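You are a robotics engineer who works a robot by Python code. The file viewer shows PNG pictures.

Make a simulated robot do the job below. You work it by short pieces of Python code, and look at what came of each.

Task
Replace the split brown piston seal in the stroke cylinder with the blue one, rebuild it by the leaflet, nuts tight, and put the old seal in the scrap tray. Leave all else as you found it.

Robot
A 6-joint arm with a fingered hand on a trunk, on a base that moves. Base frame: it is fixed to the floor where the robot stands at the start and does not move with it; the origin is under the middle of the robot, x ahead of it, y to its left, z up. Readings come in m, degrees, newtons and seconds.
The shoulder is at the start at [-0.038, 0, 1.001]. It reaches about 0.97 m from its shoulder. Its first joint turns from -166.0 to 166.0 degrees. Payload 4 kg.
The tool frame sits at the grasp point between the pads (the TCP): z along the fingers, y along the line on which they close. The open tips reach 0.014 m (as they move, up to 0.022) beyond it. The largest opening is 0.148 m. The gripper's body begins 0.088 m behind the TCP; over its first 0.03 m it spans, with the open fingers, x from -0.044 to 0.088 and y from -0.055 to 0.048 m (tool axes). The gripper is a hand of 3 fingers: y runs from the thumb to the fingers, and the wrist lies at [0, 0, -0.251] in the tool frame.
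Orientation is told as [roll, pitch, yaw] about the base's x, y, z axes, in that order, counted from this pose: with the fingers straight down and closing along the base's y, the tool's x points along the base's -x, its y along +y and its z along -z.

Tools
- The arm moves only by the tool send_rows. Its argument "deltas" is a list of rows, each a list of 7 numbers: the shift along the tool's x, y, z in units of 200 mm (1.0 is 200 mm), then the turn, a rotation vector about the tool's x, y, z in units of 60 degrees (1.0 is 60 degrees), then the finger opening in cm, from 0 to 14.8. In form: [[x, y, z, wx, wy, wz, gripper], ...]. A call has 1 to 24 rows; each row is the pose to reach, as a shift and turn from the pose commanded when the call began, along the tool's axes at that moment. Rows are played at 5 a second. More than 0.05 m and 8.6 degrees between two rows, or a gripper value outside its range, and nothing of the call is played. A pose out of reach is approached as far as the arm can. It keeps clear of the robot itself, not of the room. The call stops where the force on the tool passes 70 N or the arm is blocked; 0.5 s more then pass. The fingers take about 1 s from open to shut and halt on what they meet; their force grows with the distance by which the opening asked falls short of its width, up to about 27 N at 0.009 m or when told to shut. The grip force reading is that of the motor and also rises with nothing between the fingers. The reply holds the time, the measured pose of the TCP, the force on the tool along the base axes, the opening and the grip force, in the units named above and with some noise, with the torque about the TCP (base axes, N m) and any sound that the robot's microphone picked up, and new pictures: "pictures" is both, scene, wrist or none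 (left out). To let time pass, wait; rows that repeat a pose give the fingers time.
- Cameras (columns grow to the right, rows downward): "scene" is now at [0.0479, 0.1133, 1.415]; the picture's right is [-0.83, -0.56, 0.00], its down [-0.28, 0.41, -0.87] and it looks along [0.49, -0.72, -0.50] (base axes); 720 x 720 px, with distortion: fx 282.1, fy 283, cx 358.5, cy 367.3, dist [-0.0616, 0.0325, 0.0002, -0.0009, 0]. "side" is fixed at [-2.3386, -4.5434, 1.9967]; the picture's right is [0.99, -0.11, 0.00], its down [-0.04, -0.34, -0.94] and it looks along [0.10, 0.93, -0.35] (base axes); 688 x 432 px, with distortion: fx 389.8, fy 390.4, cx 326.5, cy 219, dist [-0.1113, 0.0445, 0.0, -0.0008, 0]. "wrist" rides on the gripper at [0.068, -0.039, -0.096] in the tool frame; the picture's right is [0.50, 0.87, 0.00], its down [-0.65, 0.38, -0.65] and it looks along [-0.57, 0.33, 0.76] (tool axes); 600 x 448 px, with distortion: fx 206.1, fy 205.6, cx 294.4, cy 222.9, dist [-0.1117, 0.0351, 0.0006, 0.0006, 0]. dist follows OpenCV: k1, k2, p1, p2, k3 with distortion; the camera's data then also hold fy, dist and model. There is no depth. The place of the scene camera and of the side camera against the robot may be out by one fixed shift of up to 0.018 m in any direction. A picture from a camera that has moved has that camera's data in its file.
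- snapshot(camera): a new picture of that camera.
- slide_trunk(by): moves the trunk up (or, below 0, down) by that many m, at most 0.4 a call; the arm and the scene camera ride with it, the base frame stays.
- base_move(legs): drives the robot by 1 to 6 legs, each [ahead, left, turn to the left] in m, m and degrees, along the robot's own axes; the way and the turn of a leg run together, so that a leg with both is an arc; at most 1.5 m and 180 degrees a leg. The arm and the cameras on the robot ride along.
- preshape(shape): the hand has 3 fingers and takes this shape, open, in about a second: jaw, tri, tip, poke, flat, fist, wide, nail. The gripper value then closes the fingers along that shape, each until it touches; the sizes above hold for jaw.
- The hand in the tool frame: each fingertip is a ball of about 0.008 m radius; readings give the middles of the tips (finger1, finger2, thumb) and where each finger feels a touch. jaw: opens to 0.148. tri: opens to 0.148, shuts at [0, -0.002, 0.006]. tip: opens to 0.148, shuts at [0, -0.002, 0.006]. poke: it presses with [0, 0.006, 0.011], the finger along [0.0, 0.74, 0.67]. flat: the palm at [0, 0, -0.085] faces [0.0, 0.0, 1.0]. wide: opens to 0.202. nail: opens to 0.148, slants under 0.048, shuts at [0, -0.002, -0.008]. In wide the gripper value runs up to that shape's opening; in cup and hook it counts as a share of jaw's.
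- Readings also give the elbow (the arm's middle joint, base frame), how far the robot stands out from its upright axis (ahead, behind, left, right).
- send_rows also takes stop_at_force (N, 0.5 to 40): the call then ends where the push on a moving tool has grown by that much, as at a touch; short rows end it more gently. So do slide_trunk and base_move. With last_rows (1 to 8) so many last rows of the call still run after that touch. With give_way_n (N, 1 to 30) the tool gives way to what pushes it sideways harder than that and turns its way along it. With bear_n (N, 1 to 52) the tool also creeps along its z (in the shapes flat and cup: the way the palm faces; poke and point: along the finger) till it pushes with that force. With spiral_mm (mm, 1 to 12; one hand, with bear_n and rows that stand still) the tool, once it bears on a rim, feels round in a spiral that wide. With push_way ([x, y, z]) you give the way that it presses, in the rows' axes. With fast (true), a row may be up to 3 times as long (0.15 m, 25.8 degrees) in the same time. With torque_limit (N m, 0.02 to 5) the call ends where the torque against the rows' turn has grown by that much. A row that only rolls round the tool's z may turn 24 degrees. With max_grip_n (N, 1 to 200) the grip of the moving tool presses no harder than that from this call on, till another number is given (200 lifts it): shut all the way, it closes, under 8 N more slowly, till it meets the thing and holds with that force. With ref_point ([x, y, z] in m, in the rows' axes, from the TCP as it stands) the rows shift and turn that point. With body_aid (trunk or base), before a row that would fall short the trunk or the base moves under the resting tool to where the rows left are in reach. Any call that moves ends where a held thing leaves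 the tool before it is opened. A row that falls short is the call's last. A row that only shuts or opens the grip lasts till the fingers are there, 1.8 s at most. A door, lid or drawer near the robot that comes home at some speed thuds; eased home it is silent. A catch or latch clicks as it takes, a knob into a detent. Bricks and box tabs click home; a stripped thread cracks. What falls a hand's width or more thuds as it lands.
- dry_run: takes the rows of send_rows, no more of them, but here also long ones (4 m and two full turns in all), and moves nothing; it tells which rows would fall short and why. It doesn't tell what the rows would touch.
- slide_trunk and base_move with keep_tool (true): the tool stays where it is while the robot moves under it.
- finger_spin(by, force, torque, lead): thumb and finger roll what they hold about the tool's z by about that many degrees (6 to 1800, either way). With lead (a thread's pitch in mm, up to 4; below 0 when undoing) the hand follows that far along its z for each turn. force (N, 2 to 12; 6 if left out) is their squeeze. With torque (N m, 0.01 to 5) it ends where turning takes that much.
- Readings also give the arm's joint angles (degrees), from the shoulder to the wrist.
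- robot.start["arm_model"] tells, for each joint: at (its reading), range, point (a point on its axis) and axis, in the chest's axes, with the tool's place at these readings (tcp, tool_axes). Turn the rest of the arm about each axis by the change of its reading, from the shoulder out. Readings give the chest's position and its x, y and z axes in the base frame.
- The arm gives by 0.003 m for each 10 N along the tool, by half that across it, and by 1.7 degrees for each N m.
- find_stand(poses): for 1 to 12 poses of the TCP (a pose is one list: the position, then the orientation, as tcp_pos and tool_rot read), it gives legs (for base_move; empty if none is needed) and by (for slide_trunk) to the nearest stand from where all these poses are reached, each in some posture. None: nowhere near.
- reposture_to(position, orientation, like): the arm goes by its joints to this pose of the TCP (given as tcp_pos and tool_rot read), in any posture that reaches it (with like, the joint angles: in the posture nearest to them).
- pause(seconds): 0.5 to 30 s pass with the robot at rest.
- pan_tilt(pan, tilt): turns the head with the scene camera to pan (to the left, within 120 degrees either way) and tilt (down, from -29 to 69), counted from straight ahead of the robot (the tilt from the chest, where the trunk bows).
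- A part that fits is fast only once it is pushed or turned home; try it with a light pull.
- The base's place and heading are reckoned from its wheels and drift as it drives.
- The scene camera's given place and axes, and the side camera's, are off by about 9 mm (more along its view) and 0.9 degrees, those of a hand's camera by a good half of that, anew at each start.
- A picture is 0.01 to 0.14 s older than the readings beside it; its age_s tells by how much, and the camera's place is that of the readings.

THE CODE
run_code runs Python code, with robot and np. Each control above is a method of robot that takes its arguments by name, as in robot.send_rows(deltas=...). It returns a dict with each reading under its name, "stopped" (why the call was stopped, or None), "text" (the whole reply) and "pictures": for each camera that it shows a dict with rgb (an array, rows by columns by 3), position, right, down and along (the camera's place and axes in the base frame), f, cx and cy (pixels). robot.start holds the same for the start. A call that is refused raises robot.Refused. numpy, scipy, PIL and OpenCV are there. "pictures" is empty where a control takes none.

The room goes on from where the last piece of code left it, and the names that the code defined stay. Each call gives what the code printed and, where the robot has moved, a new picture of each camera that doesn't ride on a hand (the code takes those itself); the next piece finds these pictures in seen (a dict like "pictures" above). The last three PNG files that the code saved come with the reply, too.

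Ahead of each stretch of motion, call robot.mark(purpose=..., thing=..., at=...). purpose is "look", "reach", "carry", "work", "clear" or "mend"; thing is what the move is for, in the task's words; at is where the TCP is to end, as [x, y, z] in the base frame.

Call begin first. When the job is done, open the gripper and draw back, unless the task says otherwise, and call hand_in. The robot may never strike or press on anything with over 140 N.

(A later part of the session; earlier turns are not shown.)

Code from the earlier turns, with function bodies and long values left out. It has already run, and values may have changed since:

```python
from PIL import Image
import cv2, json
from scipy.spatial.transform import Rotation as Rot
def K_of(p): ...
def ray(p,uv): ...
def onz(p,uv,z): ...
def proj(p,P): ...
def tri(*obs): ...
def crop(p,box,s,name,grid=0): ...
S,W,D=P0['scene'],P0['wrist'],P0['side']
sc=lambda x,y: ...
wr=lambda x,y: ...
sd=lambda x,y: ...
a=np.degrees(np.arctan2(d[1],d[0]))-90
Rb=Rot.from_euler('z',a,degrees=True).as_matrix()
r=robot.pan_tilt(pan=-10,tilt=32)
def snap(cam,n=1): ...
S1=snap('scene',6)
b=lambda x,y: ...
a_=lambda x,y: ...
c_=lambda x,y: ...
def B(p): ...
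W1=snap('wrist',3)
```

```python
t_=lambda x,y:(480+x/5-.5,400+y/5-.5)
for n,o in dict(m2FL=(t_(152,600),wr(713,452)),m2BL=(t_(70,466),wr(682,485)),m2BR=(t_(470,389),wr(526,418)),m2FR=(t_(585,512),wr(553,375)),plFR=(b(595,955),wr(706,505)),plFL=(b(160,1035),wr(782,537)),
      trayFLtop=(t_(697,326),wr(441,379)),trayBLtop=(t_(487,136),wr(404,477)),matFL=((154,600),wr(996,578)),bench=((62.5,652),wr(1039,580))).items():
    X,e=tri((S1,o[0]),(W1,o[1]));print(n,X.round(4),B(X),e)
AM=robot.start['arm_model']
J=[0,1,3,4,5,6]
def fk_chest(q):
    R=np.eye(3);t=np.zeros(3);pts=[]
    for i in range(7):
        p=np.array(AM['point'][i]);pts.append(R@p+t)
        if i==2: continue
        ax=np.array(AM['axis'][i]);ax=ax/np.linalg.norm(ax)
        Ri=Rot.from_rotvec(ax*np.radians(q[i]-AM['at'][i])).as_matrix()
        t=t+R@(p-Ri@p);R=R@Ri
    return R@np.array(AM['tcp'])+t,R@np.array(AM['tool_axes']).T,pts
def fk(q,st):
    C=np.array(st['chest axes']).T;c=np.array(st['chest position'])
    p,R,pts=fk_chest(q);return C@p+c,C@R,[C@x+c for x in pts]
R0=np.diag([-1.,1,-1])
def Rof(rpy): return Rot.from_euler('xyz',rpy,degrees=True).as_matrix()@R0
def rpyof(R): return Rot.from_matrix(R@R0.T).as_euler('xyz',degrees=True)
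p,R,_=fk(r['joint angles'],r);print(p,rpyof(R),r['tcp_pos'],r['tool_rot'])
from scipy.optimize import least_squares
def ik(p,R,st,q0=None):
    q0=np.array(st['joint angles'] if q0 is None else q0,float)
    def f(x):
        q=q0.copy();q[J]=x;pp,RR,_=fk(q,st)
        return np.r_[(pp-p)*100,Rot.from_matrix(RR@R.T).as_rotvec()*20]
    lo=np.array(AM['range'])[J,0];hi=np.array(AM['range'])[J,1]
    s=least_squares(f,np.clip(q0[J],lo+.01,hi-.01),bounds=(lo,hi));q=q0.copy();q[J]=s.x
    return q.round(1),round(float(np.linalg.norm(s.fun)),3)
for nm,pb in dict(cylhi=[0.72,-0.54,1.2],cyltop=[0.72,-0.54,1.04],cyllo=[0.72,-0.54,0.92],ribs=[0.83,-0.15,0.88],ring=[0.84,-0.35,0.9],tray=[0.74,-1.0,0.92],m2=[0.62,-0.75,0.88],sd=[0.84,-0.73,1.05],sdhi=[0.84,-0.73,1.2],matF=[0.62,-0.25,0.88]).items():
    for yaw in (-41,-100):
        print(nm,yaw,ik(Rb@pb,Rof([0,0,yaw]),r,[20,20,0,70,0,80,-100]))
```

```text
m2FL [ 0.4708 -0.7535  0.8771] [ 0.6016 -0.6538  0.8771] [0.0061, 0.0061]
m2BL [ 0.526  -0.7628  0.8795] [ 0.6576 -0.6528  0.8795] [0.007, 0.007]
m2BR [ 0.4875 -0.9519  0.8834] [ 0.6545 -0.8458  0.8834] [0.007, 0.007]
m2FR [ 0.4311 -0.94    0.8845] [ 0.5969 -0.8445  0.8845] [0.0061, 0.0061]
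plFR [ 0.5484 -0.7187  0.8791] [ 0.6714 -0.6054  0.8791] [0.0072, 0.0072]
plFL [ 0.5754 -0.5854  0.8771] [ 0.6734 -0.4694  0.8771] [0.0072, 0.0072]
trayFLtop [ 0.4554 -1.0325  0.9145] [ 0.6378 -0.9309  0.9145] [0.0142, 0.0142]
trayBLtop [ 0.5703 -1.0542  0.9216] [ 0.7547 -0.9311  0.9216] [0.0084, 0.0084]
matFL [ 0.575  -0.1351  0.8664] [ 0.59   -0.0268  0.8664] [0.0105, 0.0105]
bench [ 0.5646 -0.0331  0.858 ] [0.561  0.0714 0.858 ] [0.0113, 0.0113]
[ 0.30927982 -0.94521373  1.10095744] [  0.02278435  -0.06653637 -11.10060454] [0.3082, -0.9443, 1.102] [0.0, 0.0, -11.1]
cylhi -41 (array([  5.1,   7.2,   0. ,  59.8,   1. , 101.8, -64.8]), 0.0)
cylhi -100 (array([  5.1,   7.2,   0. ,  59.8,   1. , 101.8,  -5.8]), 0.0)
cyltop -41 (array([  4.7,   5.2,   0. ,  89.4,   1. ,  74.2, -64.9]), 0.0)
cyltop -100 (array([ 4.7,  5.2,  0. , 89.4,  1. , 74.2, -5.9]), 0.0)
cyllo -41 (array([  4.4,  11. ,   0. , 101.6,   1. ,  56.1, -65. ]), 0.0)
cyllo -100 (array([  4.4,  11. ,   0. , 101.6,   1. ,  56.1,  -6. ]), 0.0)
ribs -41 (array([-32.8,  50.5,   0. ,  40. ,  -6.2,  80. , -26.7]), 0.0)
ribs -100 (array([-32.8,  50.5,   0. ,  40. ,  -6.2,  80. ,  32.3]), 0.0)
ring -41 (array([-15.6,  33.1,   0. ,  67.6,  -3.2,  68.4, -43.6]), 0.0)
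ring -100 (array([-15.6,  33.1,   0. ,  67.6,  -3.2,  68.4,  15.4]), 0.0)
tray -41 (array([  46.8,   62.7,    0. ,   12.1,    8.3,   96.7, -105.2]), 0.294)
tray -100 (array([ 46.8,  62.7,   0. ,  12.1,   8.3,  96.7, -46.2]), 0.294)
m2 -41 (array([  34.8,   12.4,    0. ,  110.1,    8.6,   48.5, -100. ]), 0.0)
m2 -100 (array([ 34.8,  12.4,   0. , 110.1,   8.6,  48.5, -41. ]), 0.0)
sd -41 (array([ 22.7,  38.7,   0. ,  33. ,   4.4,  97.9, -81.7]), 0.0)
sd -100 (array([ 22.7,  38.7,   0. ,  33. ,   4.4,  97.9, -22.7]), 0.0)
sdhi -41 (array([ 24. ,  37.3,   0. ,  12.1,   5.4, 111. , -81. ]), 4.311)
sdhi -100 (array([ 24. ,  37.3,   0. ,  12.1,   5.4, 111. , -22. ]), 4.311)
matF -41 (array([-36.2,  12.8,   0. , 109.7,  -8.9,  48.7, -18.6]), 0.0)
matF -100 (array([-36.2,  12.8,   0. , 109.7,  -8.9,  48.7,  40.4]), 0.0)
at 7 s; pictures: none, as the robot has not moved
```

```python
from scipy.spatial.transform import Slerp
from scipy.interpolate import PchipInterpolator
np.set_printoptions(suppress=True,precision=4,linewidth=160)
BY=a  # bench yaw
class St: pass
st=St(); st.r=r; st.p=np.array(r['tcp_pos']); st.R=Rof(r['tool_rot']); st.g=14.8
LOG=[]; VIEWS={}
def ori(yaw,tu=0,tv=0):
    # tool down, yaw in bench frame; tu/tv lean the fingers toward +u/+v
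    return Rb@Rot.from_euler('y',-tu,degrees=True).as_matrix()@Rot.from_euler('x',tv,degrees=True).as_matrix()@Rot.from_euler('z',yaw,degrees=True).as_matrix()@R0
def Wd(pb): return Rb@np.array(pb,float)
def rep(r,full=False):
    pb=B(np.array(r['tcp_pos']));Rm=Rof(r['tool_rot']);e=rpyof(Rb.T@Rm)
    print('t',r['time_s'],'tcpB',pb,'rotB',e.round(1),'F_B',B(np.array(r['wrist_force'])).round(1),'T_B',B(np.array(r['wrist_torque'])).round(2),'w',r['width'],'ff',r['finger_force'],'stop',r['stopped'])
    known=('time_s','tcp_pos','tool_rot','wrist_force','wrist_torque','width','finger_force','shape','elbow','trunk travel','robot x','stands out','chest','head pan')+(() if full else ('fingertips','joint angles'))
    for l in r['text'].split('\n'):
        if not l.startswith(known): print('   |',l)
def sync(r=None):
    r=r or st.r; st.p=np.array(r['tcp_pos']); st.R=Rof(r['tool_rot'])
def mkrows(path):
    return [list(map(float,np.r_[st.R.T@(p-st.p)/0.2,np.degrees(Rot.from_matrix(st.R.T@R).as_rotvec())/60,g])) for p,R,g in path]
def play(path,quiet=False,**kw):
    for i in range(0,len(path),24):
        ch=path[i:i+24]
        r=robot.send_rows(deltas=mkrows(ch),**kw); st.r=r; LOG.append({k:v for k,v in r.items() if k!='pictures'})
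        st.g=ch[-1][2]
        if r['stopped'] or 'bear_n' in kw or 'give_way_n' in kw:
            sync(r)
            if r['stopped']: break
        else: st.p,st.R=ch[-1][0].copy(),ch[-1][1].copy()
    if not quiet: rep(r)
    return r
def plan(wps,v=0.04,w=7.5,ease=True,hold=0):
    # wps: (posB, R or None, grip or None); smooth path from the commanded pose
    P=[Rb.T@st.p];Rs=[st.R];G=[st.g]
    for x in wps:
        P.append(np.array(x[0],float));Rs.append(Rs[-1] if len(x)<2 or x[1] is None else x[1]);G.append(G[-1] if len(x)<3 or x[2] is None else x[2])
    c=[max(np.linalg.norm(P[i+1]-P[i])/v,np.degrees(Rot.from_matrix(Rs[i].T@Rs[i+1]).magnitude())/w,1e-3) for i in range(len(P)-1)]
    s=np.r_[0,np.cumsum(c)];f=PchipInterpolator(s,np.array(P));sl=Slerp(s,Rot.from_matrix(Rs))
    n=max(1,int(np.ceil(s[-1]))+(1 if ease and s[-1]>1.5 else 0))
    while True:
        wt=np.ones(n)
        if ease and n>=3: wt[0]=wt[-1]=.5
        t=np.minimum(np.cumsum(wt)/wt.sum()*s[-1],s[-1])
        pp=f(t);RR=sl(t)
        dp=np.linalg.norm(np.diff(np.vstack([P[0],pp]),axis=0),axis=1).max()
        allR=[st.R]+list(RR.as_matrix())
        dr=max(np.degrees(Rot.from_matrix(allR[i].T@allR[i+1]).magnitude()) for i in range(n))
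        if dp<=0.049 and dr<=max(8.4,min(w*1.1,23.5) if w>8.6 else 0): break
        n+=1
    path=[(Rb@pp[i],allR[i+1],float(np.interp(t[i],s,G))) for i in range(n)]
    return path+[path[-1]]*hold
def go(wps,v=0.04,w=7.5,ease=True,hold=0,quiet=False,**kw): return play(plan(wps,v,w,ease,hold),quiet=quiet,**kw)
def view(name,cam='wrist',n=3):
    p=snap(cam,n);p['tcp']=np.array(st.r['tcp_pos']);p['Rt']=Rof(st.r['tool_rot']);p['cam']=cam;p['cmd']=(st.p.copy(),st.R.copy());p['state']={k:v for k,v in st.r.items() if k!='pictures'};VIEWS[name]=p;return p
def mark(purpose,thing,pb): robot.mark(purpose=purpose,thing=thing,at=[round(float(x),4) for x in Wd(pb)])
for nm,p in (('S1',S1),('W1',W1)):
    p['tcp']=np.array(r['tcp_pos']);p['Rt']=Rof(r['tool_rot']);p['cam']='scene' if nm[0]=='S' else 'wrist';VIEWS[nm]=p
path=plan([([0.62,-0.70,1.17],ori(-15,8)),([0.86,-0.60,1.12],ori(-30,22))])
print(len(path)); print(robot.dry_run(deltas=mkrows(path))['text'])
mark('look','leaflet',[0.86,-0.60,1.12])
play(path)
p=view('L1'); crop(np.rot90(p['rgb'],2),(0,0,600,448),2.2,'a.png')
```

```text
14
every row is in reach
fingertips at the last pose, as now bent (base frame): [[0.713, -0.671, 1.099], [0.812, -0.762, 1.145], [0.687, -0.811, 1.099]]
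t 9.9 tcpB [ 0.8605 -0.5996  1.1208] rotB [ 11.3 -19.  -32. ] F_B [0.2 1.  0. ] T_B [-0.02 -0.01  0.02] w 0.148 ff 0.0 stop None
   | joints allow a turn about the tool's z of: [240.0, -100.0]
at 10 s; pictures: scene, side, a.png
```

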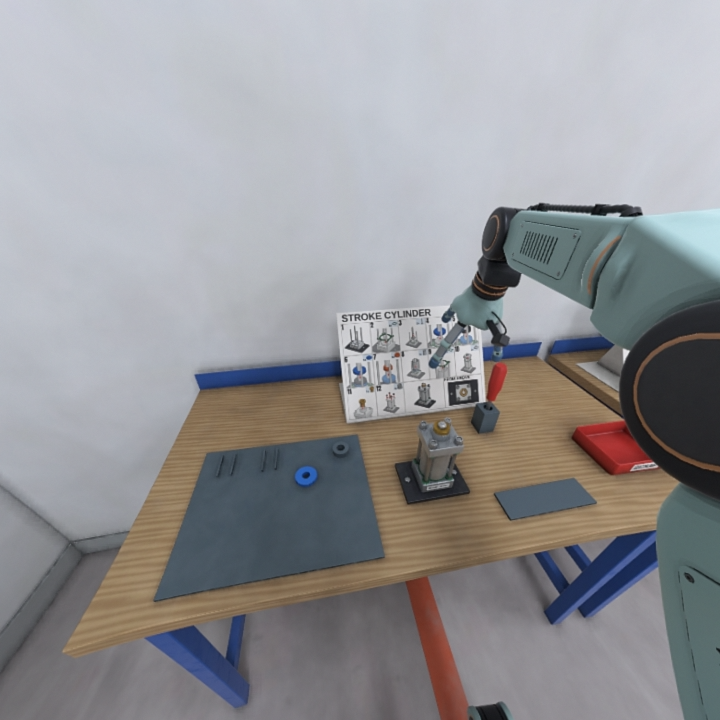

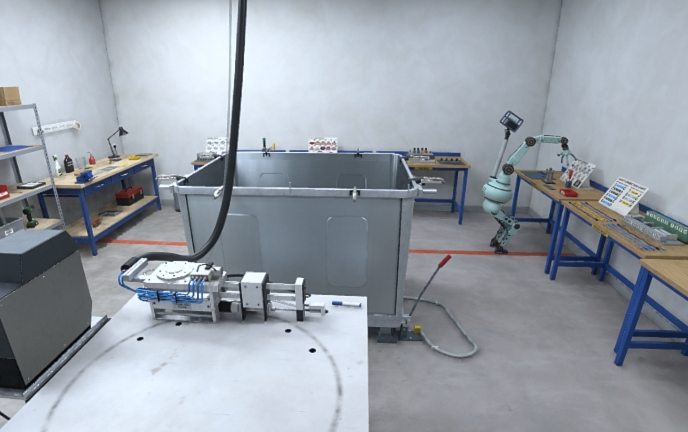

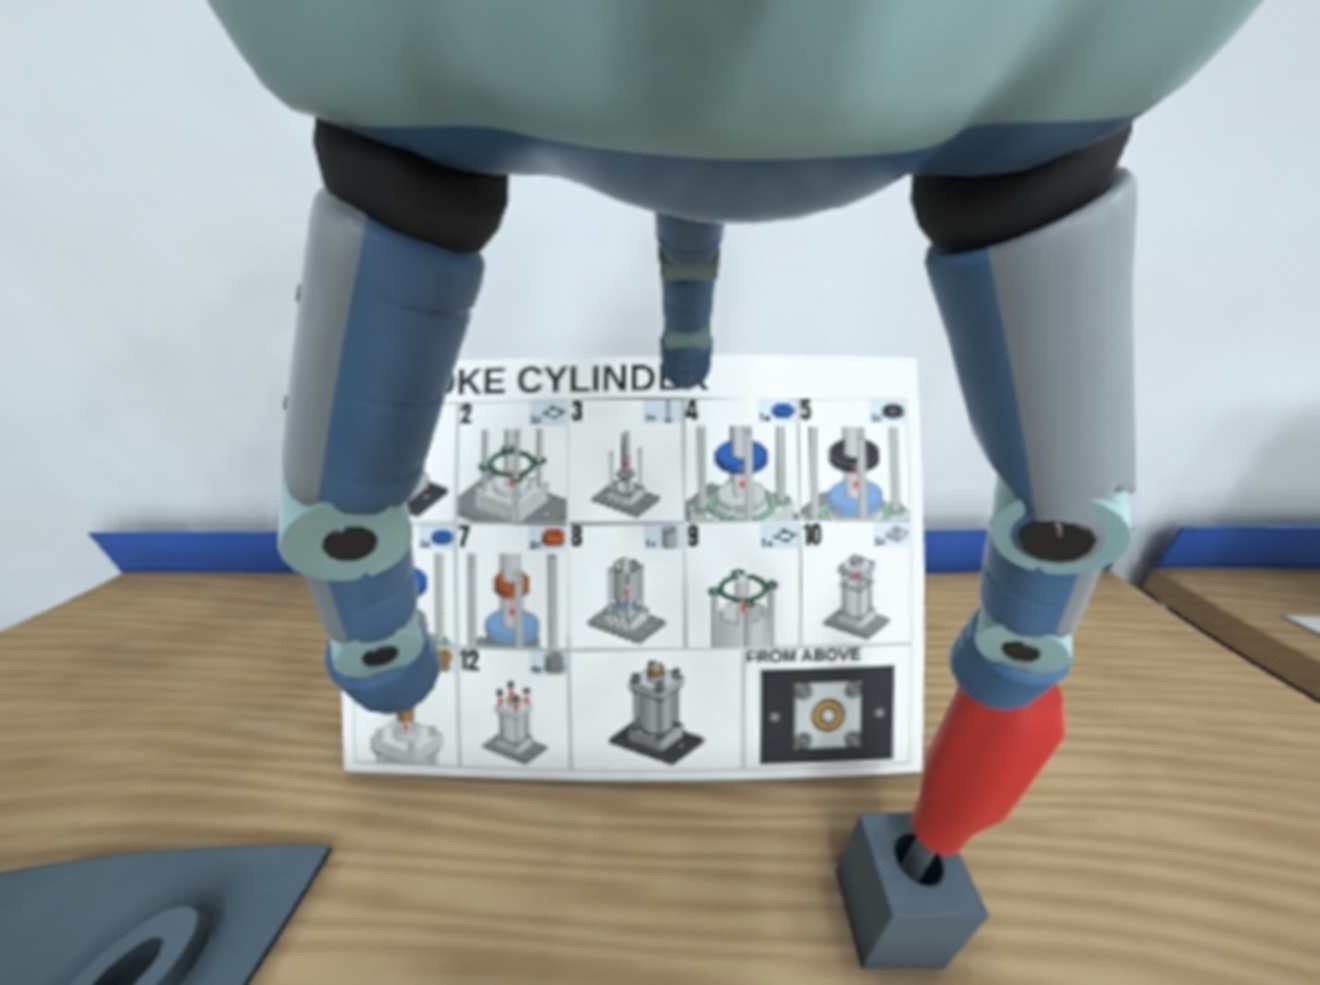

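```python
p=view('L1',n=8); im=np.ascontiguousarray(np.rot90(p['rgb'],2))
bl=cv2.GaussianBlur(im.astype(float),(0,0),1.2); sh=np.clip(im+1.2*(im-bl),0,255).astype(np.uint8)
crop(sh,(180,170,430,300),5.5,'a.png')
crop(sh,(150,270,430,360),5,'b.png')
S2=view('S2','scene',4)
crop(S2,(400,270,540,400),7,'c.png',10)
```

```text
at 10 s; pictures: a.png, b.png, c.png
```

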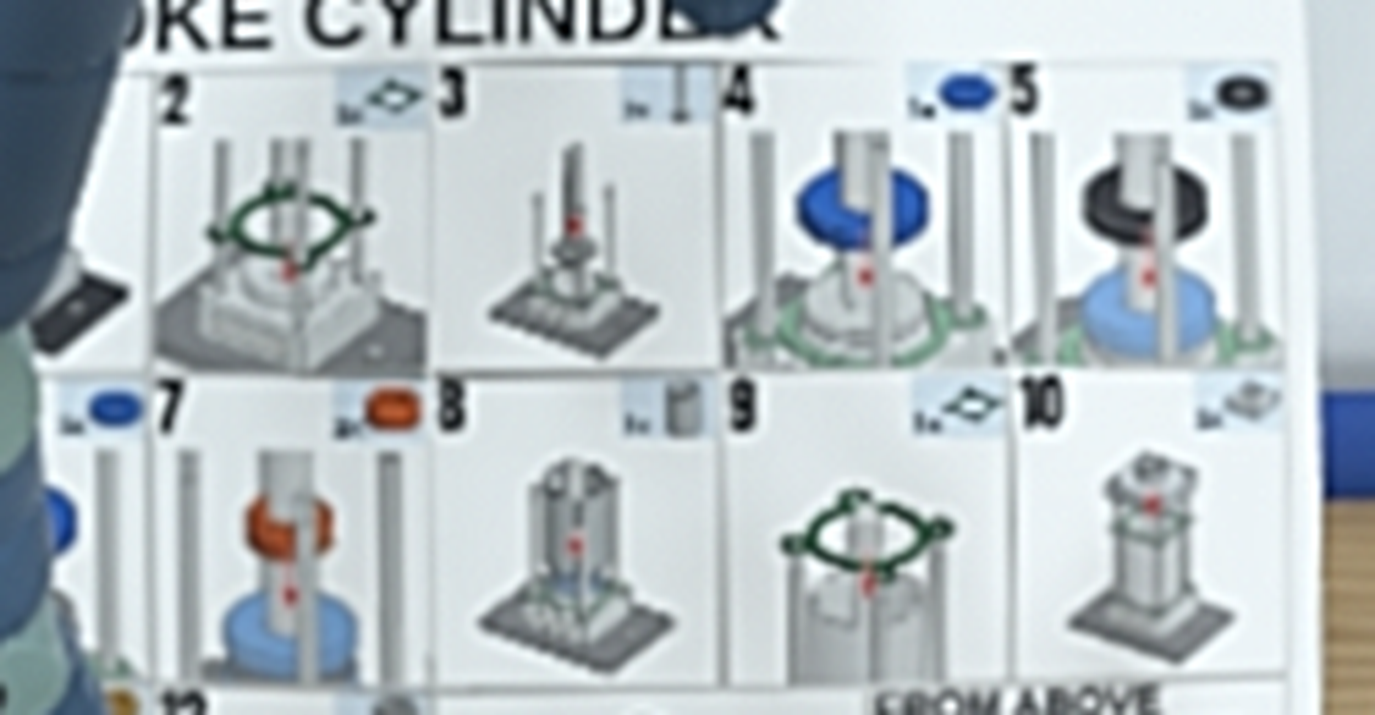

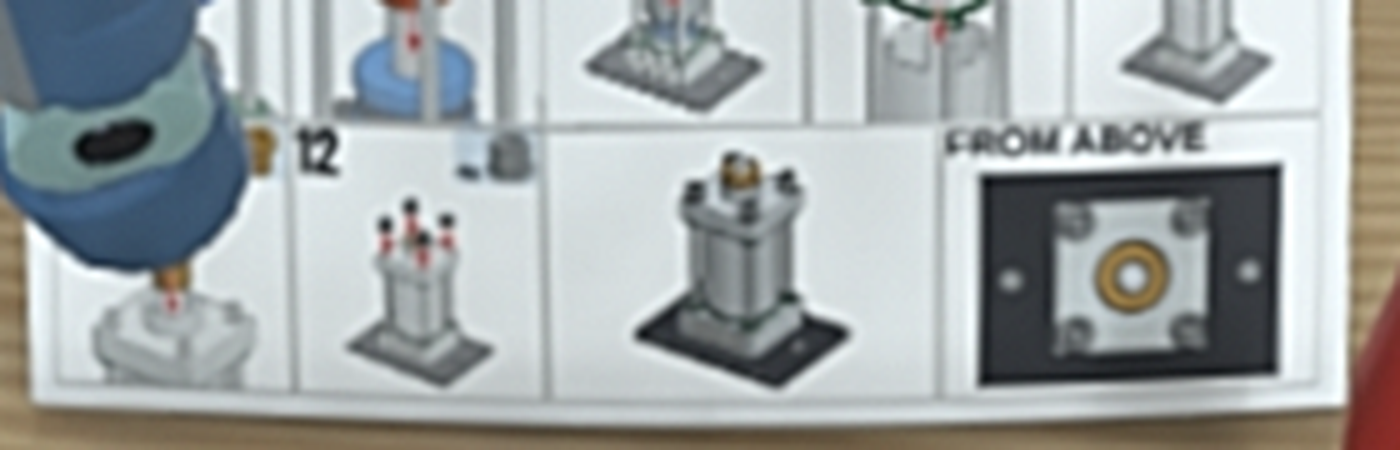

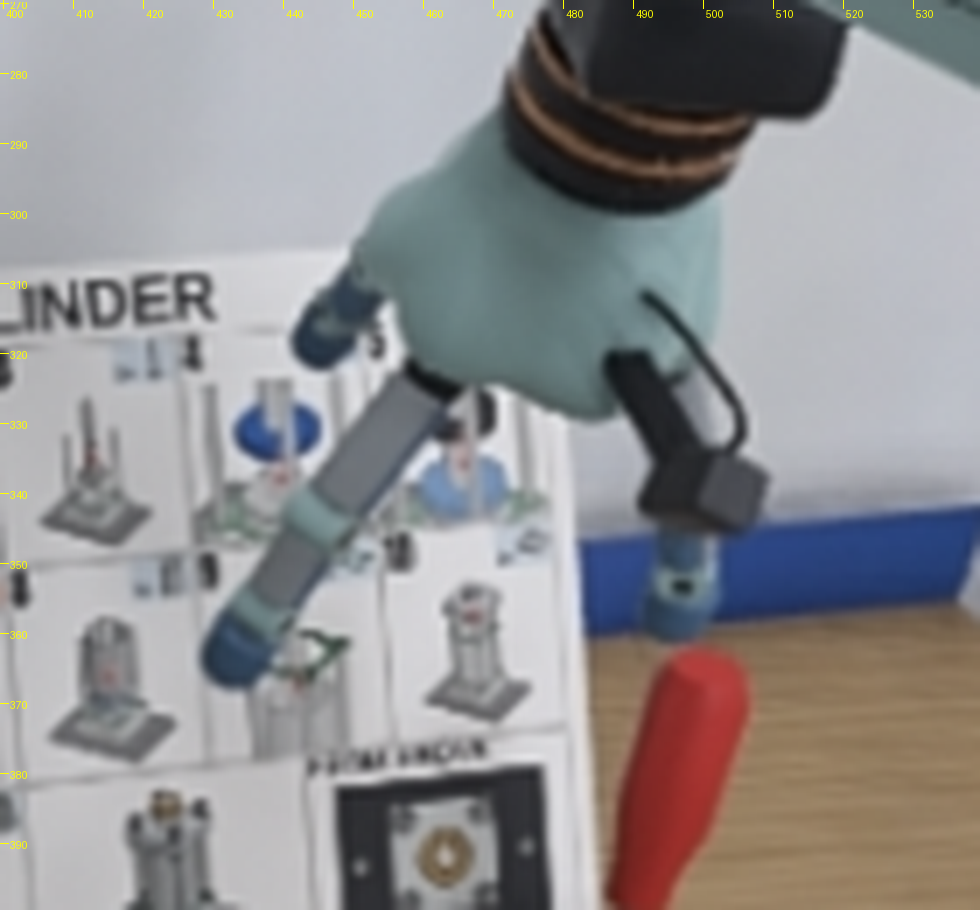

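```python
mark('reach','nuts of the stroke cylinder',[0.765,-0.535,1.07])
go([([0.765,-0.535,1.07],ori(-30))])
p=view('C1',n=6); crop(p,(0,0,600,448),2,'a.png',50); crop(p,(200,0,400,200),5.5,'b.png',10)
S3=view('S3','scene',4)
```

```text
t 11.3 tcpB [ 0.7634 -0.5341  1.0695] rotB [  0.2   0.  -30.2] F_B [-0.4 -0.9 -0.3] T_B [-0.03 -0.01  0.  ] w 0.148 ff 0.1 stop None
   | joints allow a turn about the tool's z of: [230.0, -100.0]
at 11 s; pictures: scene, side, a.png, b.png
```

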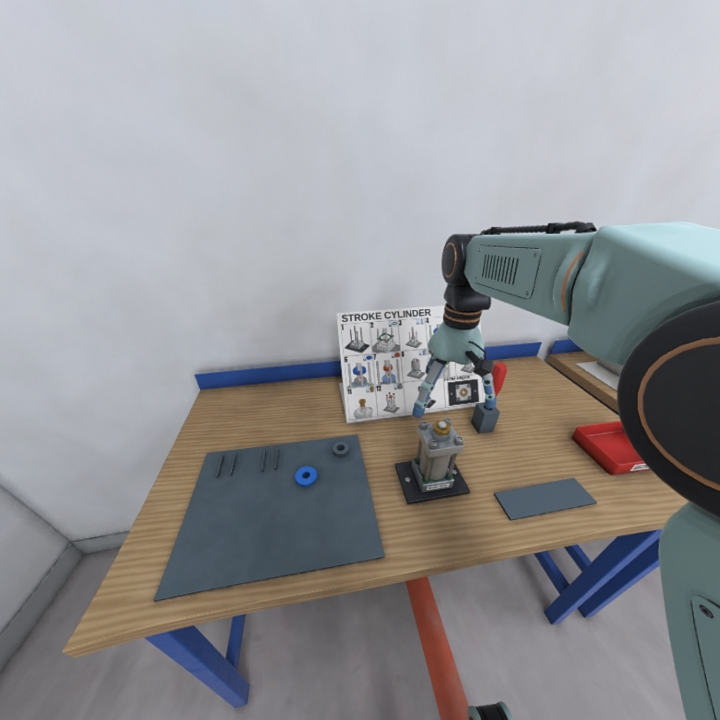

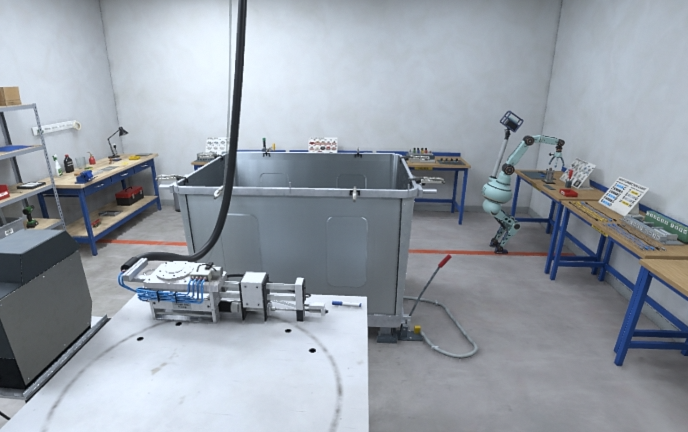

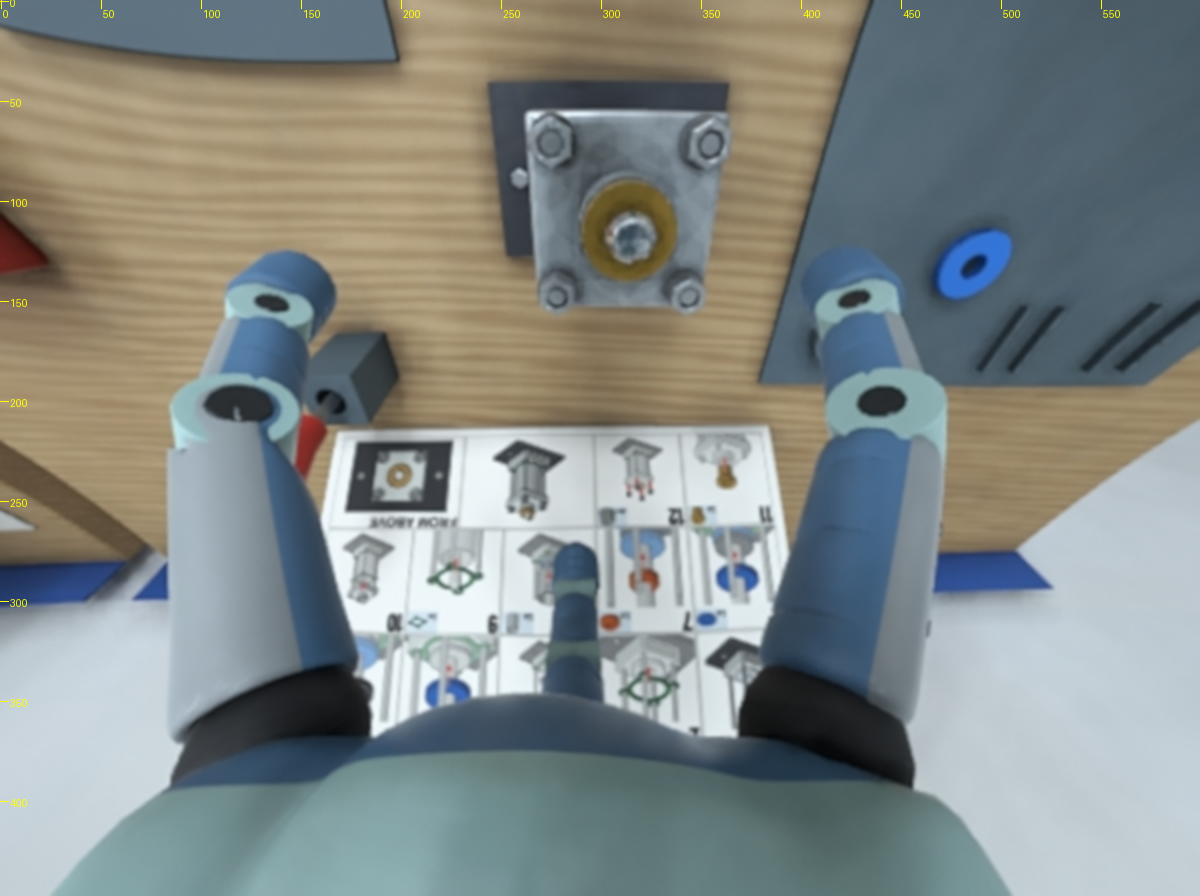

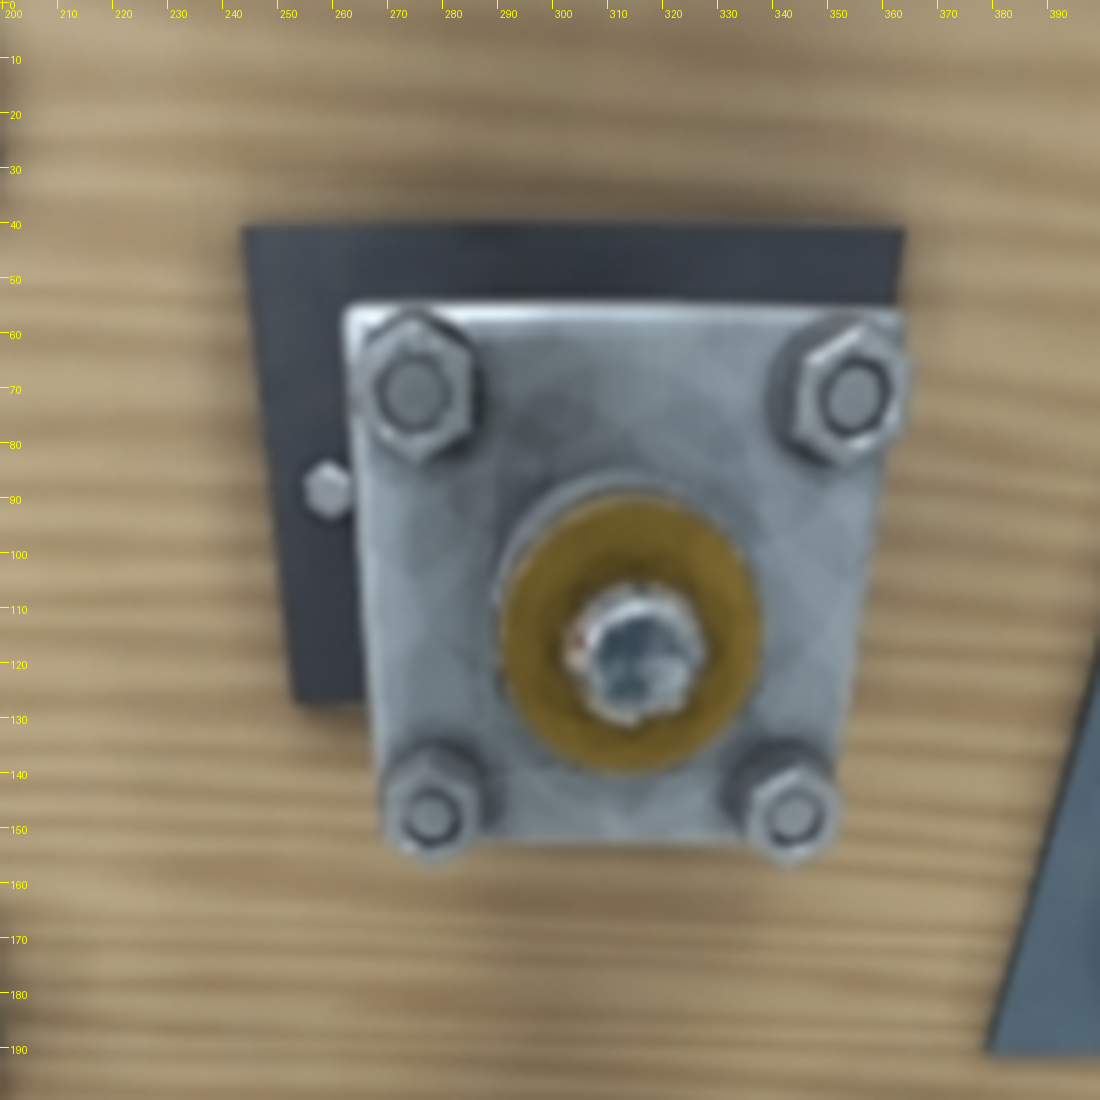

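```python
l1=lambda x,y:(599-(x/2.2-.5),447-(y/2.2-.5))
cb=lambda x,y:(200+x/5.5-.5,y/5.5-.5)
OBS=[]
def add(v,**k):
    for n,uv in k.items(): OBS.append((v,n,tuple(uv)))
add('S1',m2FL=t_(152,600),m2BL=t_(70,466),m2BR=t_(470,389),m2FR=t_(585,512),plFR=b(595,955),plFL=b(160,1035),plBL=b(70,765),trFL=t_(697,326),matBL=c_(100,201),matBR=c_(1007,88),blue=c_(696,330),
    leafTR=a_(1042,58),leafBL=a_(120,898),fa=a_(935,682),faL=a_(851,692),faR=a_(1016,672),boltR=b(485,820),nFL=b(341,613),nFR=b(522,589),nBL=b(269,480),nBR=b(439,455),rod=b(400,486),hBL=b(638,342),hFL=b(697,410),hFR=b(803,400))
add('W1',m2FL=wr(713,452),m2BL=wr(682,485),m2BR=wr(526,418),m2FR=wr(553,375),plFR=wr(706,505),plFL=wr(782,537),plBR=wr(660,546),boltR=wr(692,534),trFL=wr(441,379),fa=wr(524,609),leafBR=wr(491,566))
add('L1',leafTR=l1(917,358),leafBL=l1(345,771),leafBR=l1(922,772),matBR=l1(331,846),hBL=l1(861,814),hFR=l1(987,914),hFL=l1(877,917),bs=l1(90,532),fa=l1(828,715),faL=l1(775,717),faR=l1(879,713))
add('C1',leafBL=wr(769,426),leafBR=wr(337,432),matBR=wr(758,382),matBL=wr(1146,383),m2BL=wr(398,61),plFR=cb(241,228),plFL=cb(906,229),plBR=cb(294,703),boltR=cb(328,491),blue=wr(974,265),fa=wr(399,475),faL=wr(438,475),faR=wr(361,476),bs=wr(1053,587),
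    nFR=cb(413,392),nFL=cb(855,397),nBR=cb(432,818),nBL=cb(795,816),rod=cb(636,661),hBL=wr(368,423))
CAL={'wrist':np.zeros(6),'scene':np.zeros(6)}
def cal(p,d=None):
    if isinstance(p,str): p=VIEWS[p]
    d=CAL[p['cam']] if d is None else d
    A=np.array([p['right'],p['down'],p['along']]).T
    U,_,Vt=np.linalg.svd(A);A=U@Vt
    q=dict(p);q['position']=p['position']+A@d[:3];A2=A@Rot.from_rotvec(d[3:]).as_matrix()
    q['right'],q['down'],q['along']=A2.T;return q
PT={}; KNOWN={}; TOOLOBS=[]
def bundle(verbose=True):
    names=sorted({n for _,n,_ in OBS if sum(1 for o in OBS if o[1]==n)>1 or n in KNOWN})
    obs=[o for o in OBS if o[1] in names]
    X0=[PT[n] if n in PT else (Wd(KNOWN[n][0]) if n in KNOWN else tri(*[(cal(v),uv) for v,m,uv in obs if m==n])[0]) for n in names]
    vs=sorted({o[0] for o in obs})
    def f(x):
        d={'wrist':x[:6],'scene':x[6:12]};X=x[12:].reshape(-1,3);res=[]
        for v in vs:
            q=cal(v,d[VIEWS[v]['cam']]);oo=[o for o in obs if o[0]==v]
            res.append((proj(q,X[[names.index(o[1]) for o in oo]]).reshape(-1,2)-np.array([o[2] for o in oo])).ravel()/0.5)
        res+= [x[:3]/.003,x[3:6]/.006,x[6:9]/.007,x[9:12]/.01]
        for n,(pb,sg) in KNOWN.items():
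            if n in names: res.append((Rb.T@X[names.index(n)]-pb)/np.array(sg))
        return np.concatenate(res)
    s=least_squares(f,np.r_[CAL['wrist'],CAL['scene'],np.ravel(X0)],loss='soft_l1',x_scale=0.001)
    CAL['wrist'],CAL['scene']=s.x[:6],s.x[6:12]
    cov=np.sqrt(np.diag(np.linalg.inv(s.jac.T@s.jac)))
    for n,X in zip(names,s.x[12:].reshape(-1,3)): PT[n]=X
    print('wrist',CAL['wrist'][:3]*1000,np.degrees(CAL['wrist'][3:]),'sd',cov[:3]*1000);print('scene',CAL['scene'][:3]*1000,np.degrees(CAL['scene'][3:]),'sd',cov[6:9]*1000)
    if verbose:
        for i,n in enumerate(names): print(n,B(PT[n]),(cov[12+3*i:15+3*i]*1000).round(1),[(v,(proj(cal(v),PT[n])-uv).round(1).tolist()) for v,m,uv in obs if m==n])
bundle()
```

```text
wrist [ -0.1191   5.3079 -10.8393] [0.1823 0.9474 0.3921] sd [2.473  3.1404 1.5924]
scene [-12.8634   3.234  -15.4009] [-0.6983 -0.7571 -0.0393] sd [4.5571 4.2101 4.4502]
blue [ 0.7615 -0.2456  0.8872] [3.4 4.  5. ] [('S1', [0.2, 0.3]), ('C1', [0.1, 0.2])]
boltR [ 0.7156 -0.5727  0.8813] [2.9 2.5 4. ] [('S1', [0.1, -0.3]), ('W1', [-0.1, -0.2]), ('C1', [0.1, -0.1])]
bs [1.1521 0.0913 0.9329] [15.9 17.2 11.9] [('L1', [-0.1, -0.6]), ('C1', [0.1, 0.4])]
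fa [ 0.9467 -0.7057  0.911 ] [2.6 2.7 4.4] [('S1', [-0.2, -0.0]), ('W1', [0.4, -0.8]), ('L1', [-0.0, 0.0]), ('C1', [-0.2, 0.3])]
faL [ 0.9458 -0.6677  0.9115] [3.4 3.2 5.2] [('S1', [-0.0, 0.1]), ('L1', [0.0, -0.0]), ('C1', [-0.0, 0.1])]
faR [ 0.9468 -0.7426  0.9109] [3.7 4.3 5.7] [('S1', [-0.3, -0.0]), ('L1', [0.0, 0.0]), ('C1', [-0.2, -0.1])]
hBL [ 0.8683 -0.6982  0.9335] [2.6 3.  4.6] [('S1', [0.2, -0.0]), ('L1', [-0.0, -0.0]), ('C1', [0.2, 0.1])]
hFL [ 0.8212 -0.6871  0.9429] [2.3 2.7 4.6] [('S1', [-1.9, -0.1]), ('L1', [-0.2, -0.0])]
hFR [ 0.824  -0.739   0.9362] [2.2 3.1 4.8] [('S1', [0.2, -0.0]), ('L1', [0.1, -0.0])]
leafBL [ 0.9199 -0.3572  0.8751] [3.2 3.4 5.7] [('S1', [-0.2, -0.2]), ('L1', [0.3, 0.1]), ('C1', [-0.9, -0.3])]
leafBR [ 0.923  -0.7736  0.8744] [2.1 2.3 4.2] [('W1', [-0.1, -0.0]), ('L1', [0.2, -0.1]), ('C1', [-0.2, 0.1])]
leafTR [ 1.0737 -0.7755  1.1319] [9.5 7.8 4.3] [('S1', [0.2, -0.1]), ('L1', [0.1, -0.0])]
m2BL [ 0.6556 -0.6371  0.873 ] [3.1 2.4 3.6] [('S1', [0.0, -0.4]), ('W1', [-0.6, -0.1]), ('C1', [0.2, -0.2])]
m2BR [ 0.6557 -0.837   0.8713] [3.1 2.3 3.5] [('S1', [0.0, 0.1]), ('W1', [-0.0, 0.1])]
m2FL [ 0.5968 -0.637   0.8716] [3.4 2.7 3.5] [('S1', [-0.0, -0.2]), ('W1', [0.1, -0.2])]
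m2FR [ 0.5963 -0.8359  0.8722] [3.3 2.3 3.4] [('S1', [0.0, 0.1]), ('W1', [-0.0, 0.1])]
matBL [ 0.8685 -0.0065  0.8797] [4.1 6.1 6.1] [('S1', [0.0, 0.2]), ('C1', [0.0, 0.1])]
matBR [ 0.8732 -0.3791  0.8737] [2.9 3.2 5.5] [('S1', [-0.1, 0.2]), ('L1', [0.2, -0.1]), ('C1', [-0.3, 0.5])]
nBL [ 0.7425 -0.4914  1.0186] [2.8 2.5 3.5] [('S1', [-0.1, -0.1]), ('C1', [-0.0, -0.1])]
nBR [ 0.7432 -0.5441  1.0181] [2.8 2.3 3.7] [('S1', [-0.0, -0.0]), ('C1', [-0.0, -0.0])]
nFL [ 0.6901 -0.4918  1.02  ] [2.9 2.5 3.3] [('S1', [-0.1, -0.0]), ('C1', [-0.0, -0.0])]
nFR [ 0.6903 -0.5442  1.0181] [2.8 2.3 3.3] [('S1', [0.1, 0.0]), ('C1', [0.0, 0.0])]
plBR [ 0.7652 -0.5871  0.8743] [2.7 2.4 4.3] [('W1', [-0.0, 0.0]), ('C1', [0.0, -0.0])]
plFL [ 0.6659 -0.448   0.8772] [3.3 2.9 4.1] [('S1', [-0.0, -0.0]), ('W1', [0.7, -0.1]), ('C1', [-0.1, 0.1])]
plFR [ 0.6666 -0.5875  0.8754] [3.1 2.5 3.7] [('S1', [0.4, 0.1]), ('W1', [0.4, -0.1]), ('C1', [0.1, 0.2])]
rod [ 0.7174 -0.5178  1.0351] [2.8 2.4 3.4] [('S1', [-0.0, -0.0]), ('C1', [-0.0, -0.0])]
trFL [ 0.6391 -0.9271  0.8915] [3.2 2.2 4.1] [('S1', [0.0, 7.1]), ('W1', [-0.2, 0.6])]
at 11 s; pictures: none, as the robot has not moved
```

```python
from PIL import ImageDraw
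def rect(p,c,z,half,res=0.0001,name=None,circles=(),grid=0.01,marks=()):
    # top view of plane z: picture up = +u, picture left = +v
    p=cal(p);n=int(2*half/res)
    uu=c[0]+half-(np.arange(n)+.5)*res;vv=c[1]+half-(np.arange(n)+.5)*res
    U,V=np.meshgrid(uu,vv,indexing='ij');P=np.stack([U,V,np.full_like(U,z)],-1).reshape(-1,3)@Rb.T
    uv=fproj(p,P).reshape(n,n,2).astype(np.float32)
    im=cv2.remap(p['rgb'],uv[...,0],uv[...,1],cv2.INTER_CUBIC)
    I=Image.fromarray(im);Dr=ImageDraw.Draw(I)
    px=lambda u,v:((c[1]+half-v)/res,(c[0]+half-u)/res)
    if grid:
        for u in np.arange(np.ceil((c[0]-half)/grid),(c[0]+half)/grid)*grid:
            y=px(u,0)[1];Dr.line([(0,y),(10,y)],fill=(255,255,0));Dr.text((12,y-5),'%.3f'%u,fill=(255,255,0))
        for v in np.arange(np.ceil((c[1]-half)/grid),(c[1]+half)/grid)*grid:
            x=px(0,v)[0];Dr.line([(x,0),(x,10)],fill=(255,255,0));Dr.text((x-15,12),'%.3f'%v,fill=(255,255,0))
    for u,v,rr in circles:
        x,y=px(u,v);Dr.ellipse([x-rr/res,y-rr/res,x+rr/res,y+rr/res],outline=(255,0,0))
    if name: I.save(name)
    return im
def fproj(p,P):
    Q=(np.atleast_2d(P)-p['position'])@np.array([p['right'],p['down'],p['along']]).T
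    x=Q[:,0]/Q[:,2];y=Q[:,1]/Q[:,2];r2=x*x+y*y;k1,k2,p1,p2,k3=p['dist']
    d=1+k1*r2+k2*r2*r2+k3*r2**3
    return np.stack([p['f']*(x*d+2*p1*x*y+p2*(r2+2*x*x))+p['cx'],p['fy']*(y*d+p1*(r2+2*y*y)+2*p2*x*y)+p['cy']],-1)
def overlay(p,box,s,name,curves=(),grid=10,raw=False):
    # curves: lists of bench points
    q=cal(p) if not raw else (VIEWS[p] if isinstance(p,str) else p)
    crop(q,box,s,name,grid);I=Image.open(name);Dr=ImageDraw.Draw(I)
    cols=[(255,0,0),(0,255,0),(255,0,255),(0,255,255),(255,160,0)]
    for i,cv in enumerate(curves):
        uv=(fproj(q,np.atleast_2d(cv)@Rb.T)-np.array(box[:2])+.5)*s
        if len(uv)==1: x,y=uv[0];Dr.line([(x-6,y),(x+6,y)],fill=cols[i%5]);Dr.line([(x,y-6),(x,y+6)],fill=cols[i%5])
        else: Dr.line([tuple(x) for x in uv],fill=cols[i%5])
    I.save(name)
def circ(c,z,r,n=48): t=np.linspace(0,2*np.pi,n+1);return np.c_[c[0]+r*np.cos(t),c[1]+r*np.sin(t),np.full(n+1,z)]
def sq(c,z,h): return np.array([[c[0]+x*h,c[1]+y*h,z] for x,y in((1,1),(1,-1),(-1,-1),(-1,1),(1,1))])
CY=np.array([0.7165,-0.518])
rect('C1',CY,1.0187,0.045,0.00009,'a.png')
overlay('S3',(385,400,485,510),9,'b.png',[sq(CY,1.009,0.034),sq(CY,0.994,0.034),sq(CY,0.896,0.034),circ(CY,1.027,0.016),circ(CY,0.897,0.027)])
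p=VIEWS['C1'];tips=np.array(st.r['fingertips'])@p['Rt'].T+p['tcp']
print(proj(p,tips),proj(cal(p),tips))
overlay('C1',(90,110,490,320),3,'c.png',[[B(t)] for t in tips])
```

```text
[[428.9713 144.8804]
 [294.5781 281.5614]
 [161.8688 146.2639]] [[412.2506 143.3123]
 [291.6546 273.5142]
 [169.3575 144.967 ]]
at 11 s; pictures: a.png, b.png, c.png
```

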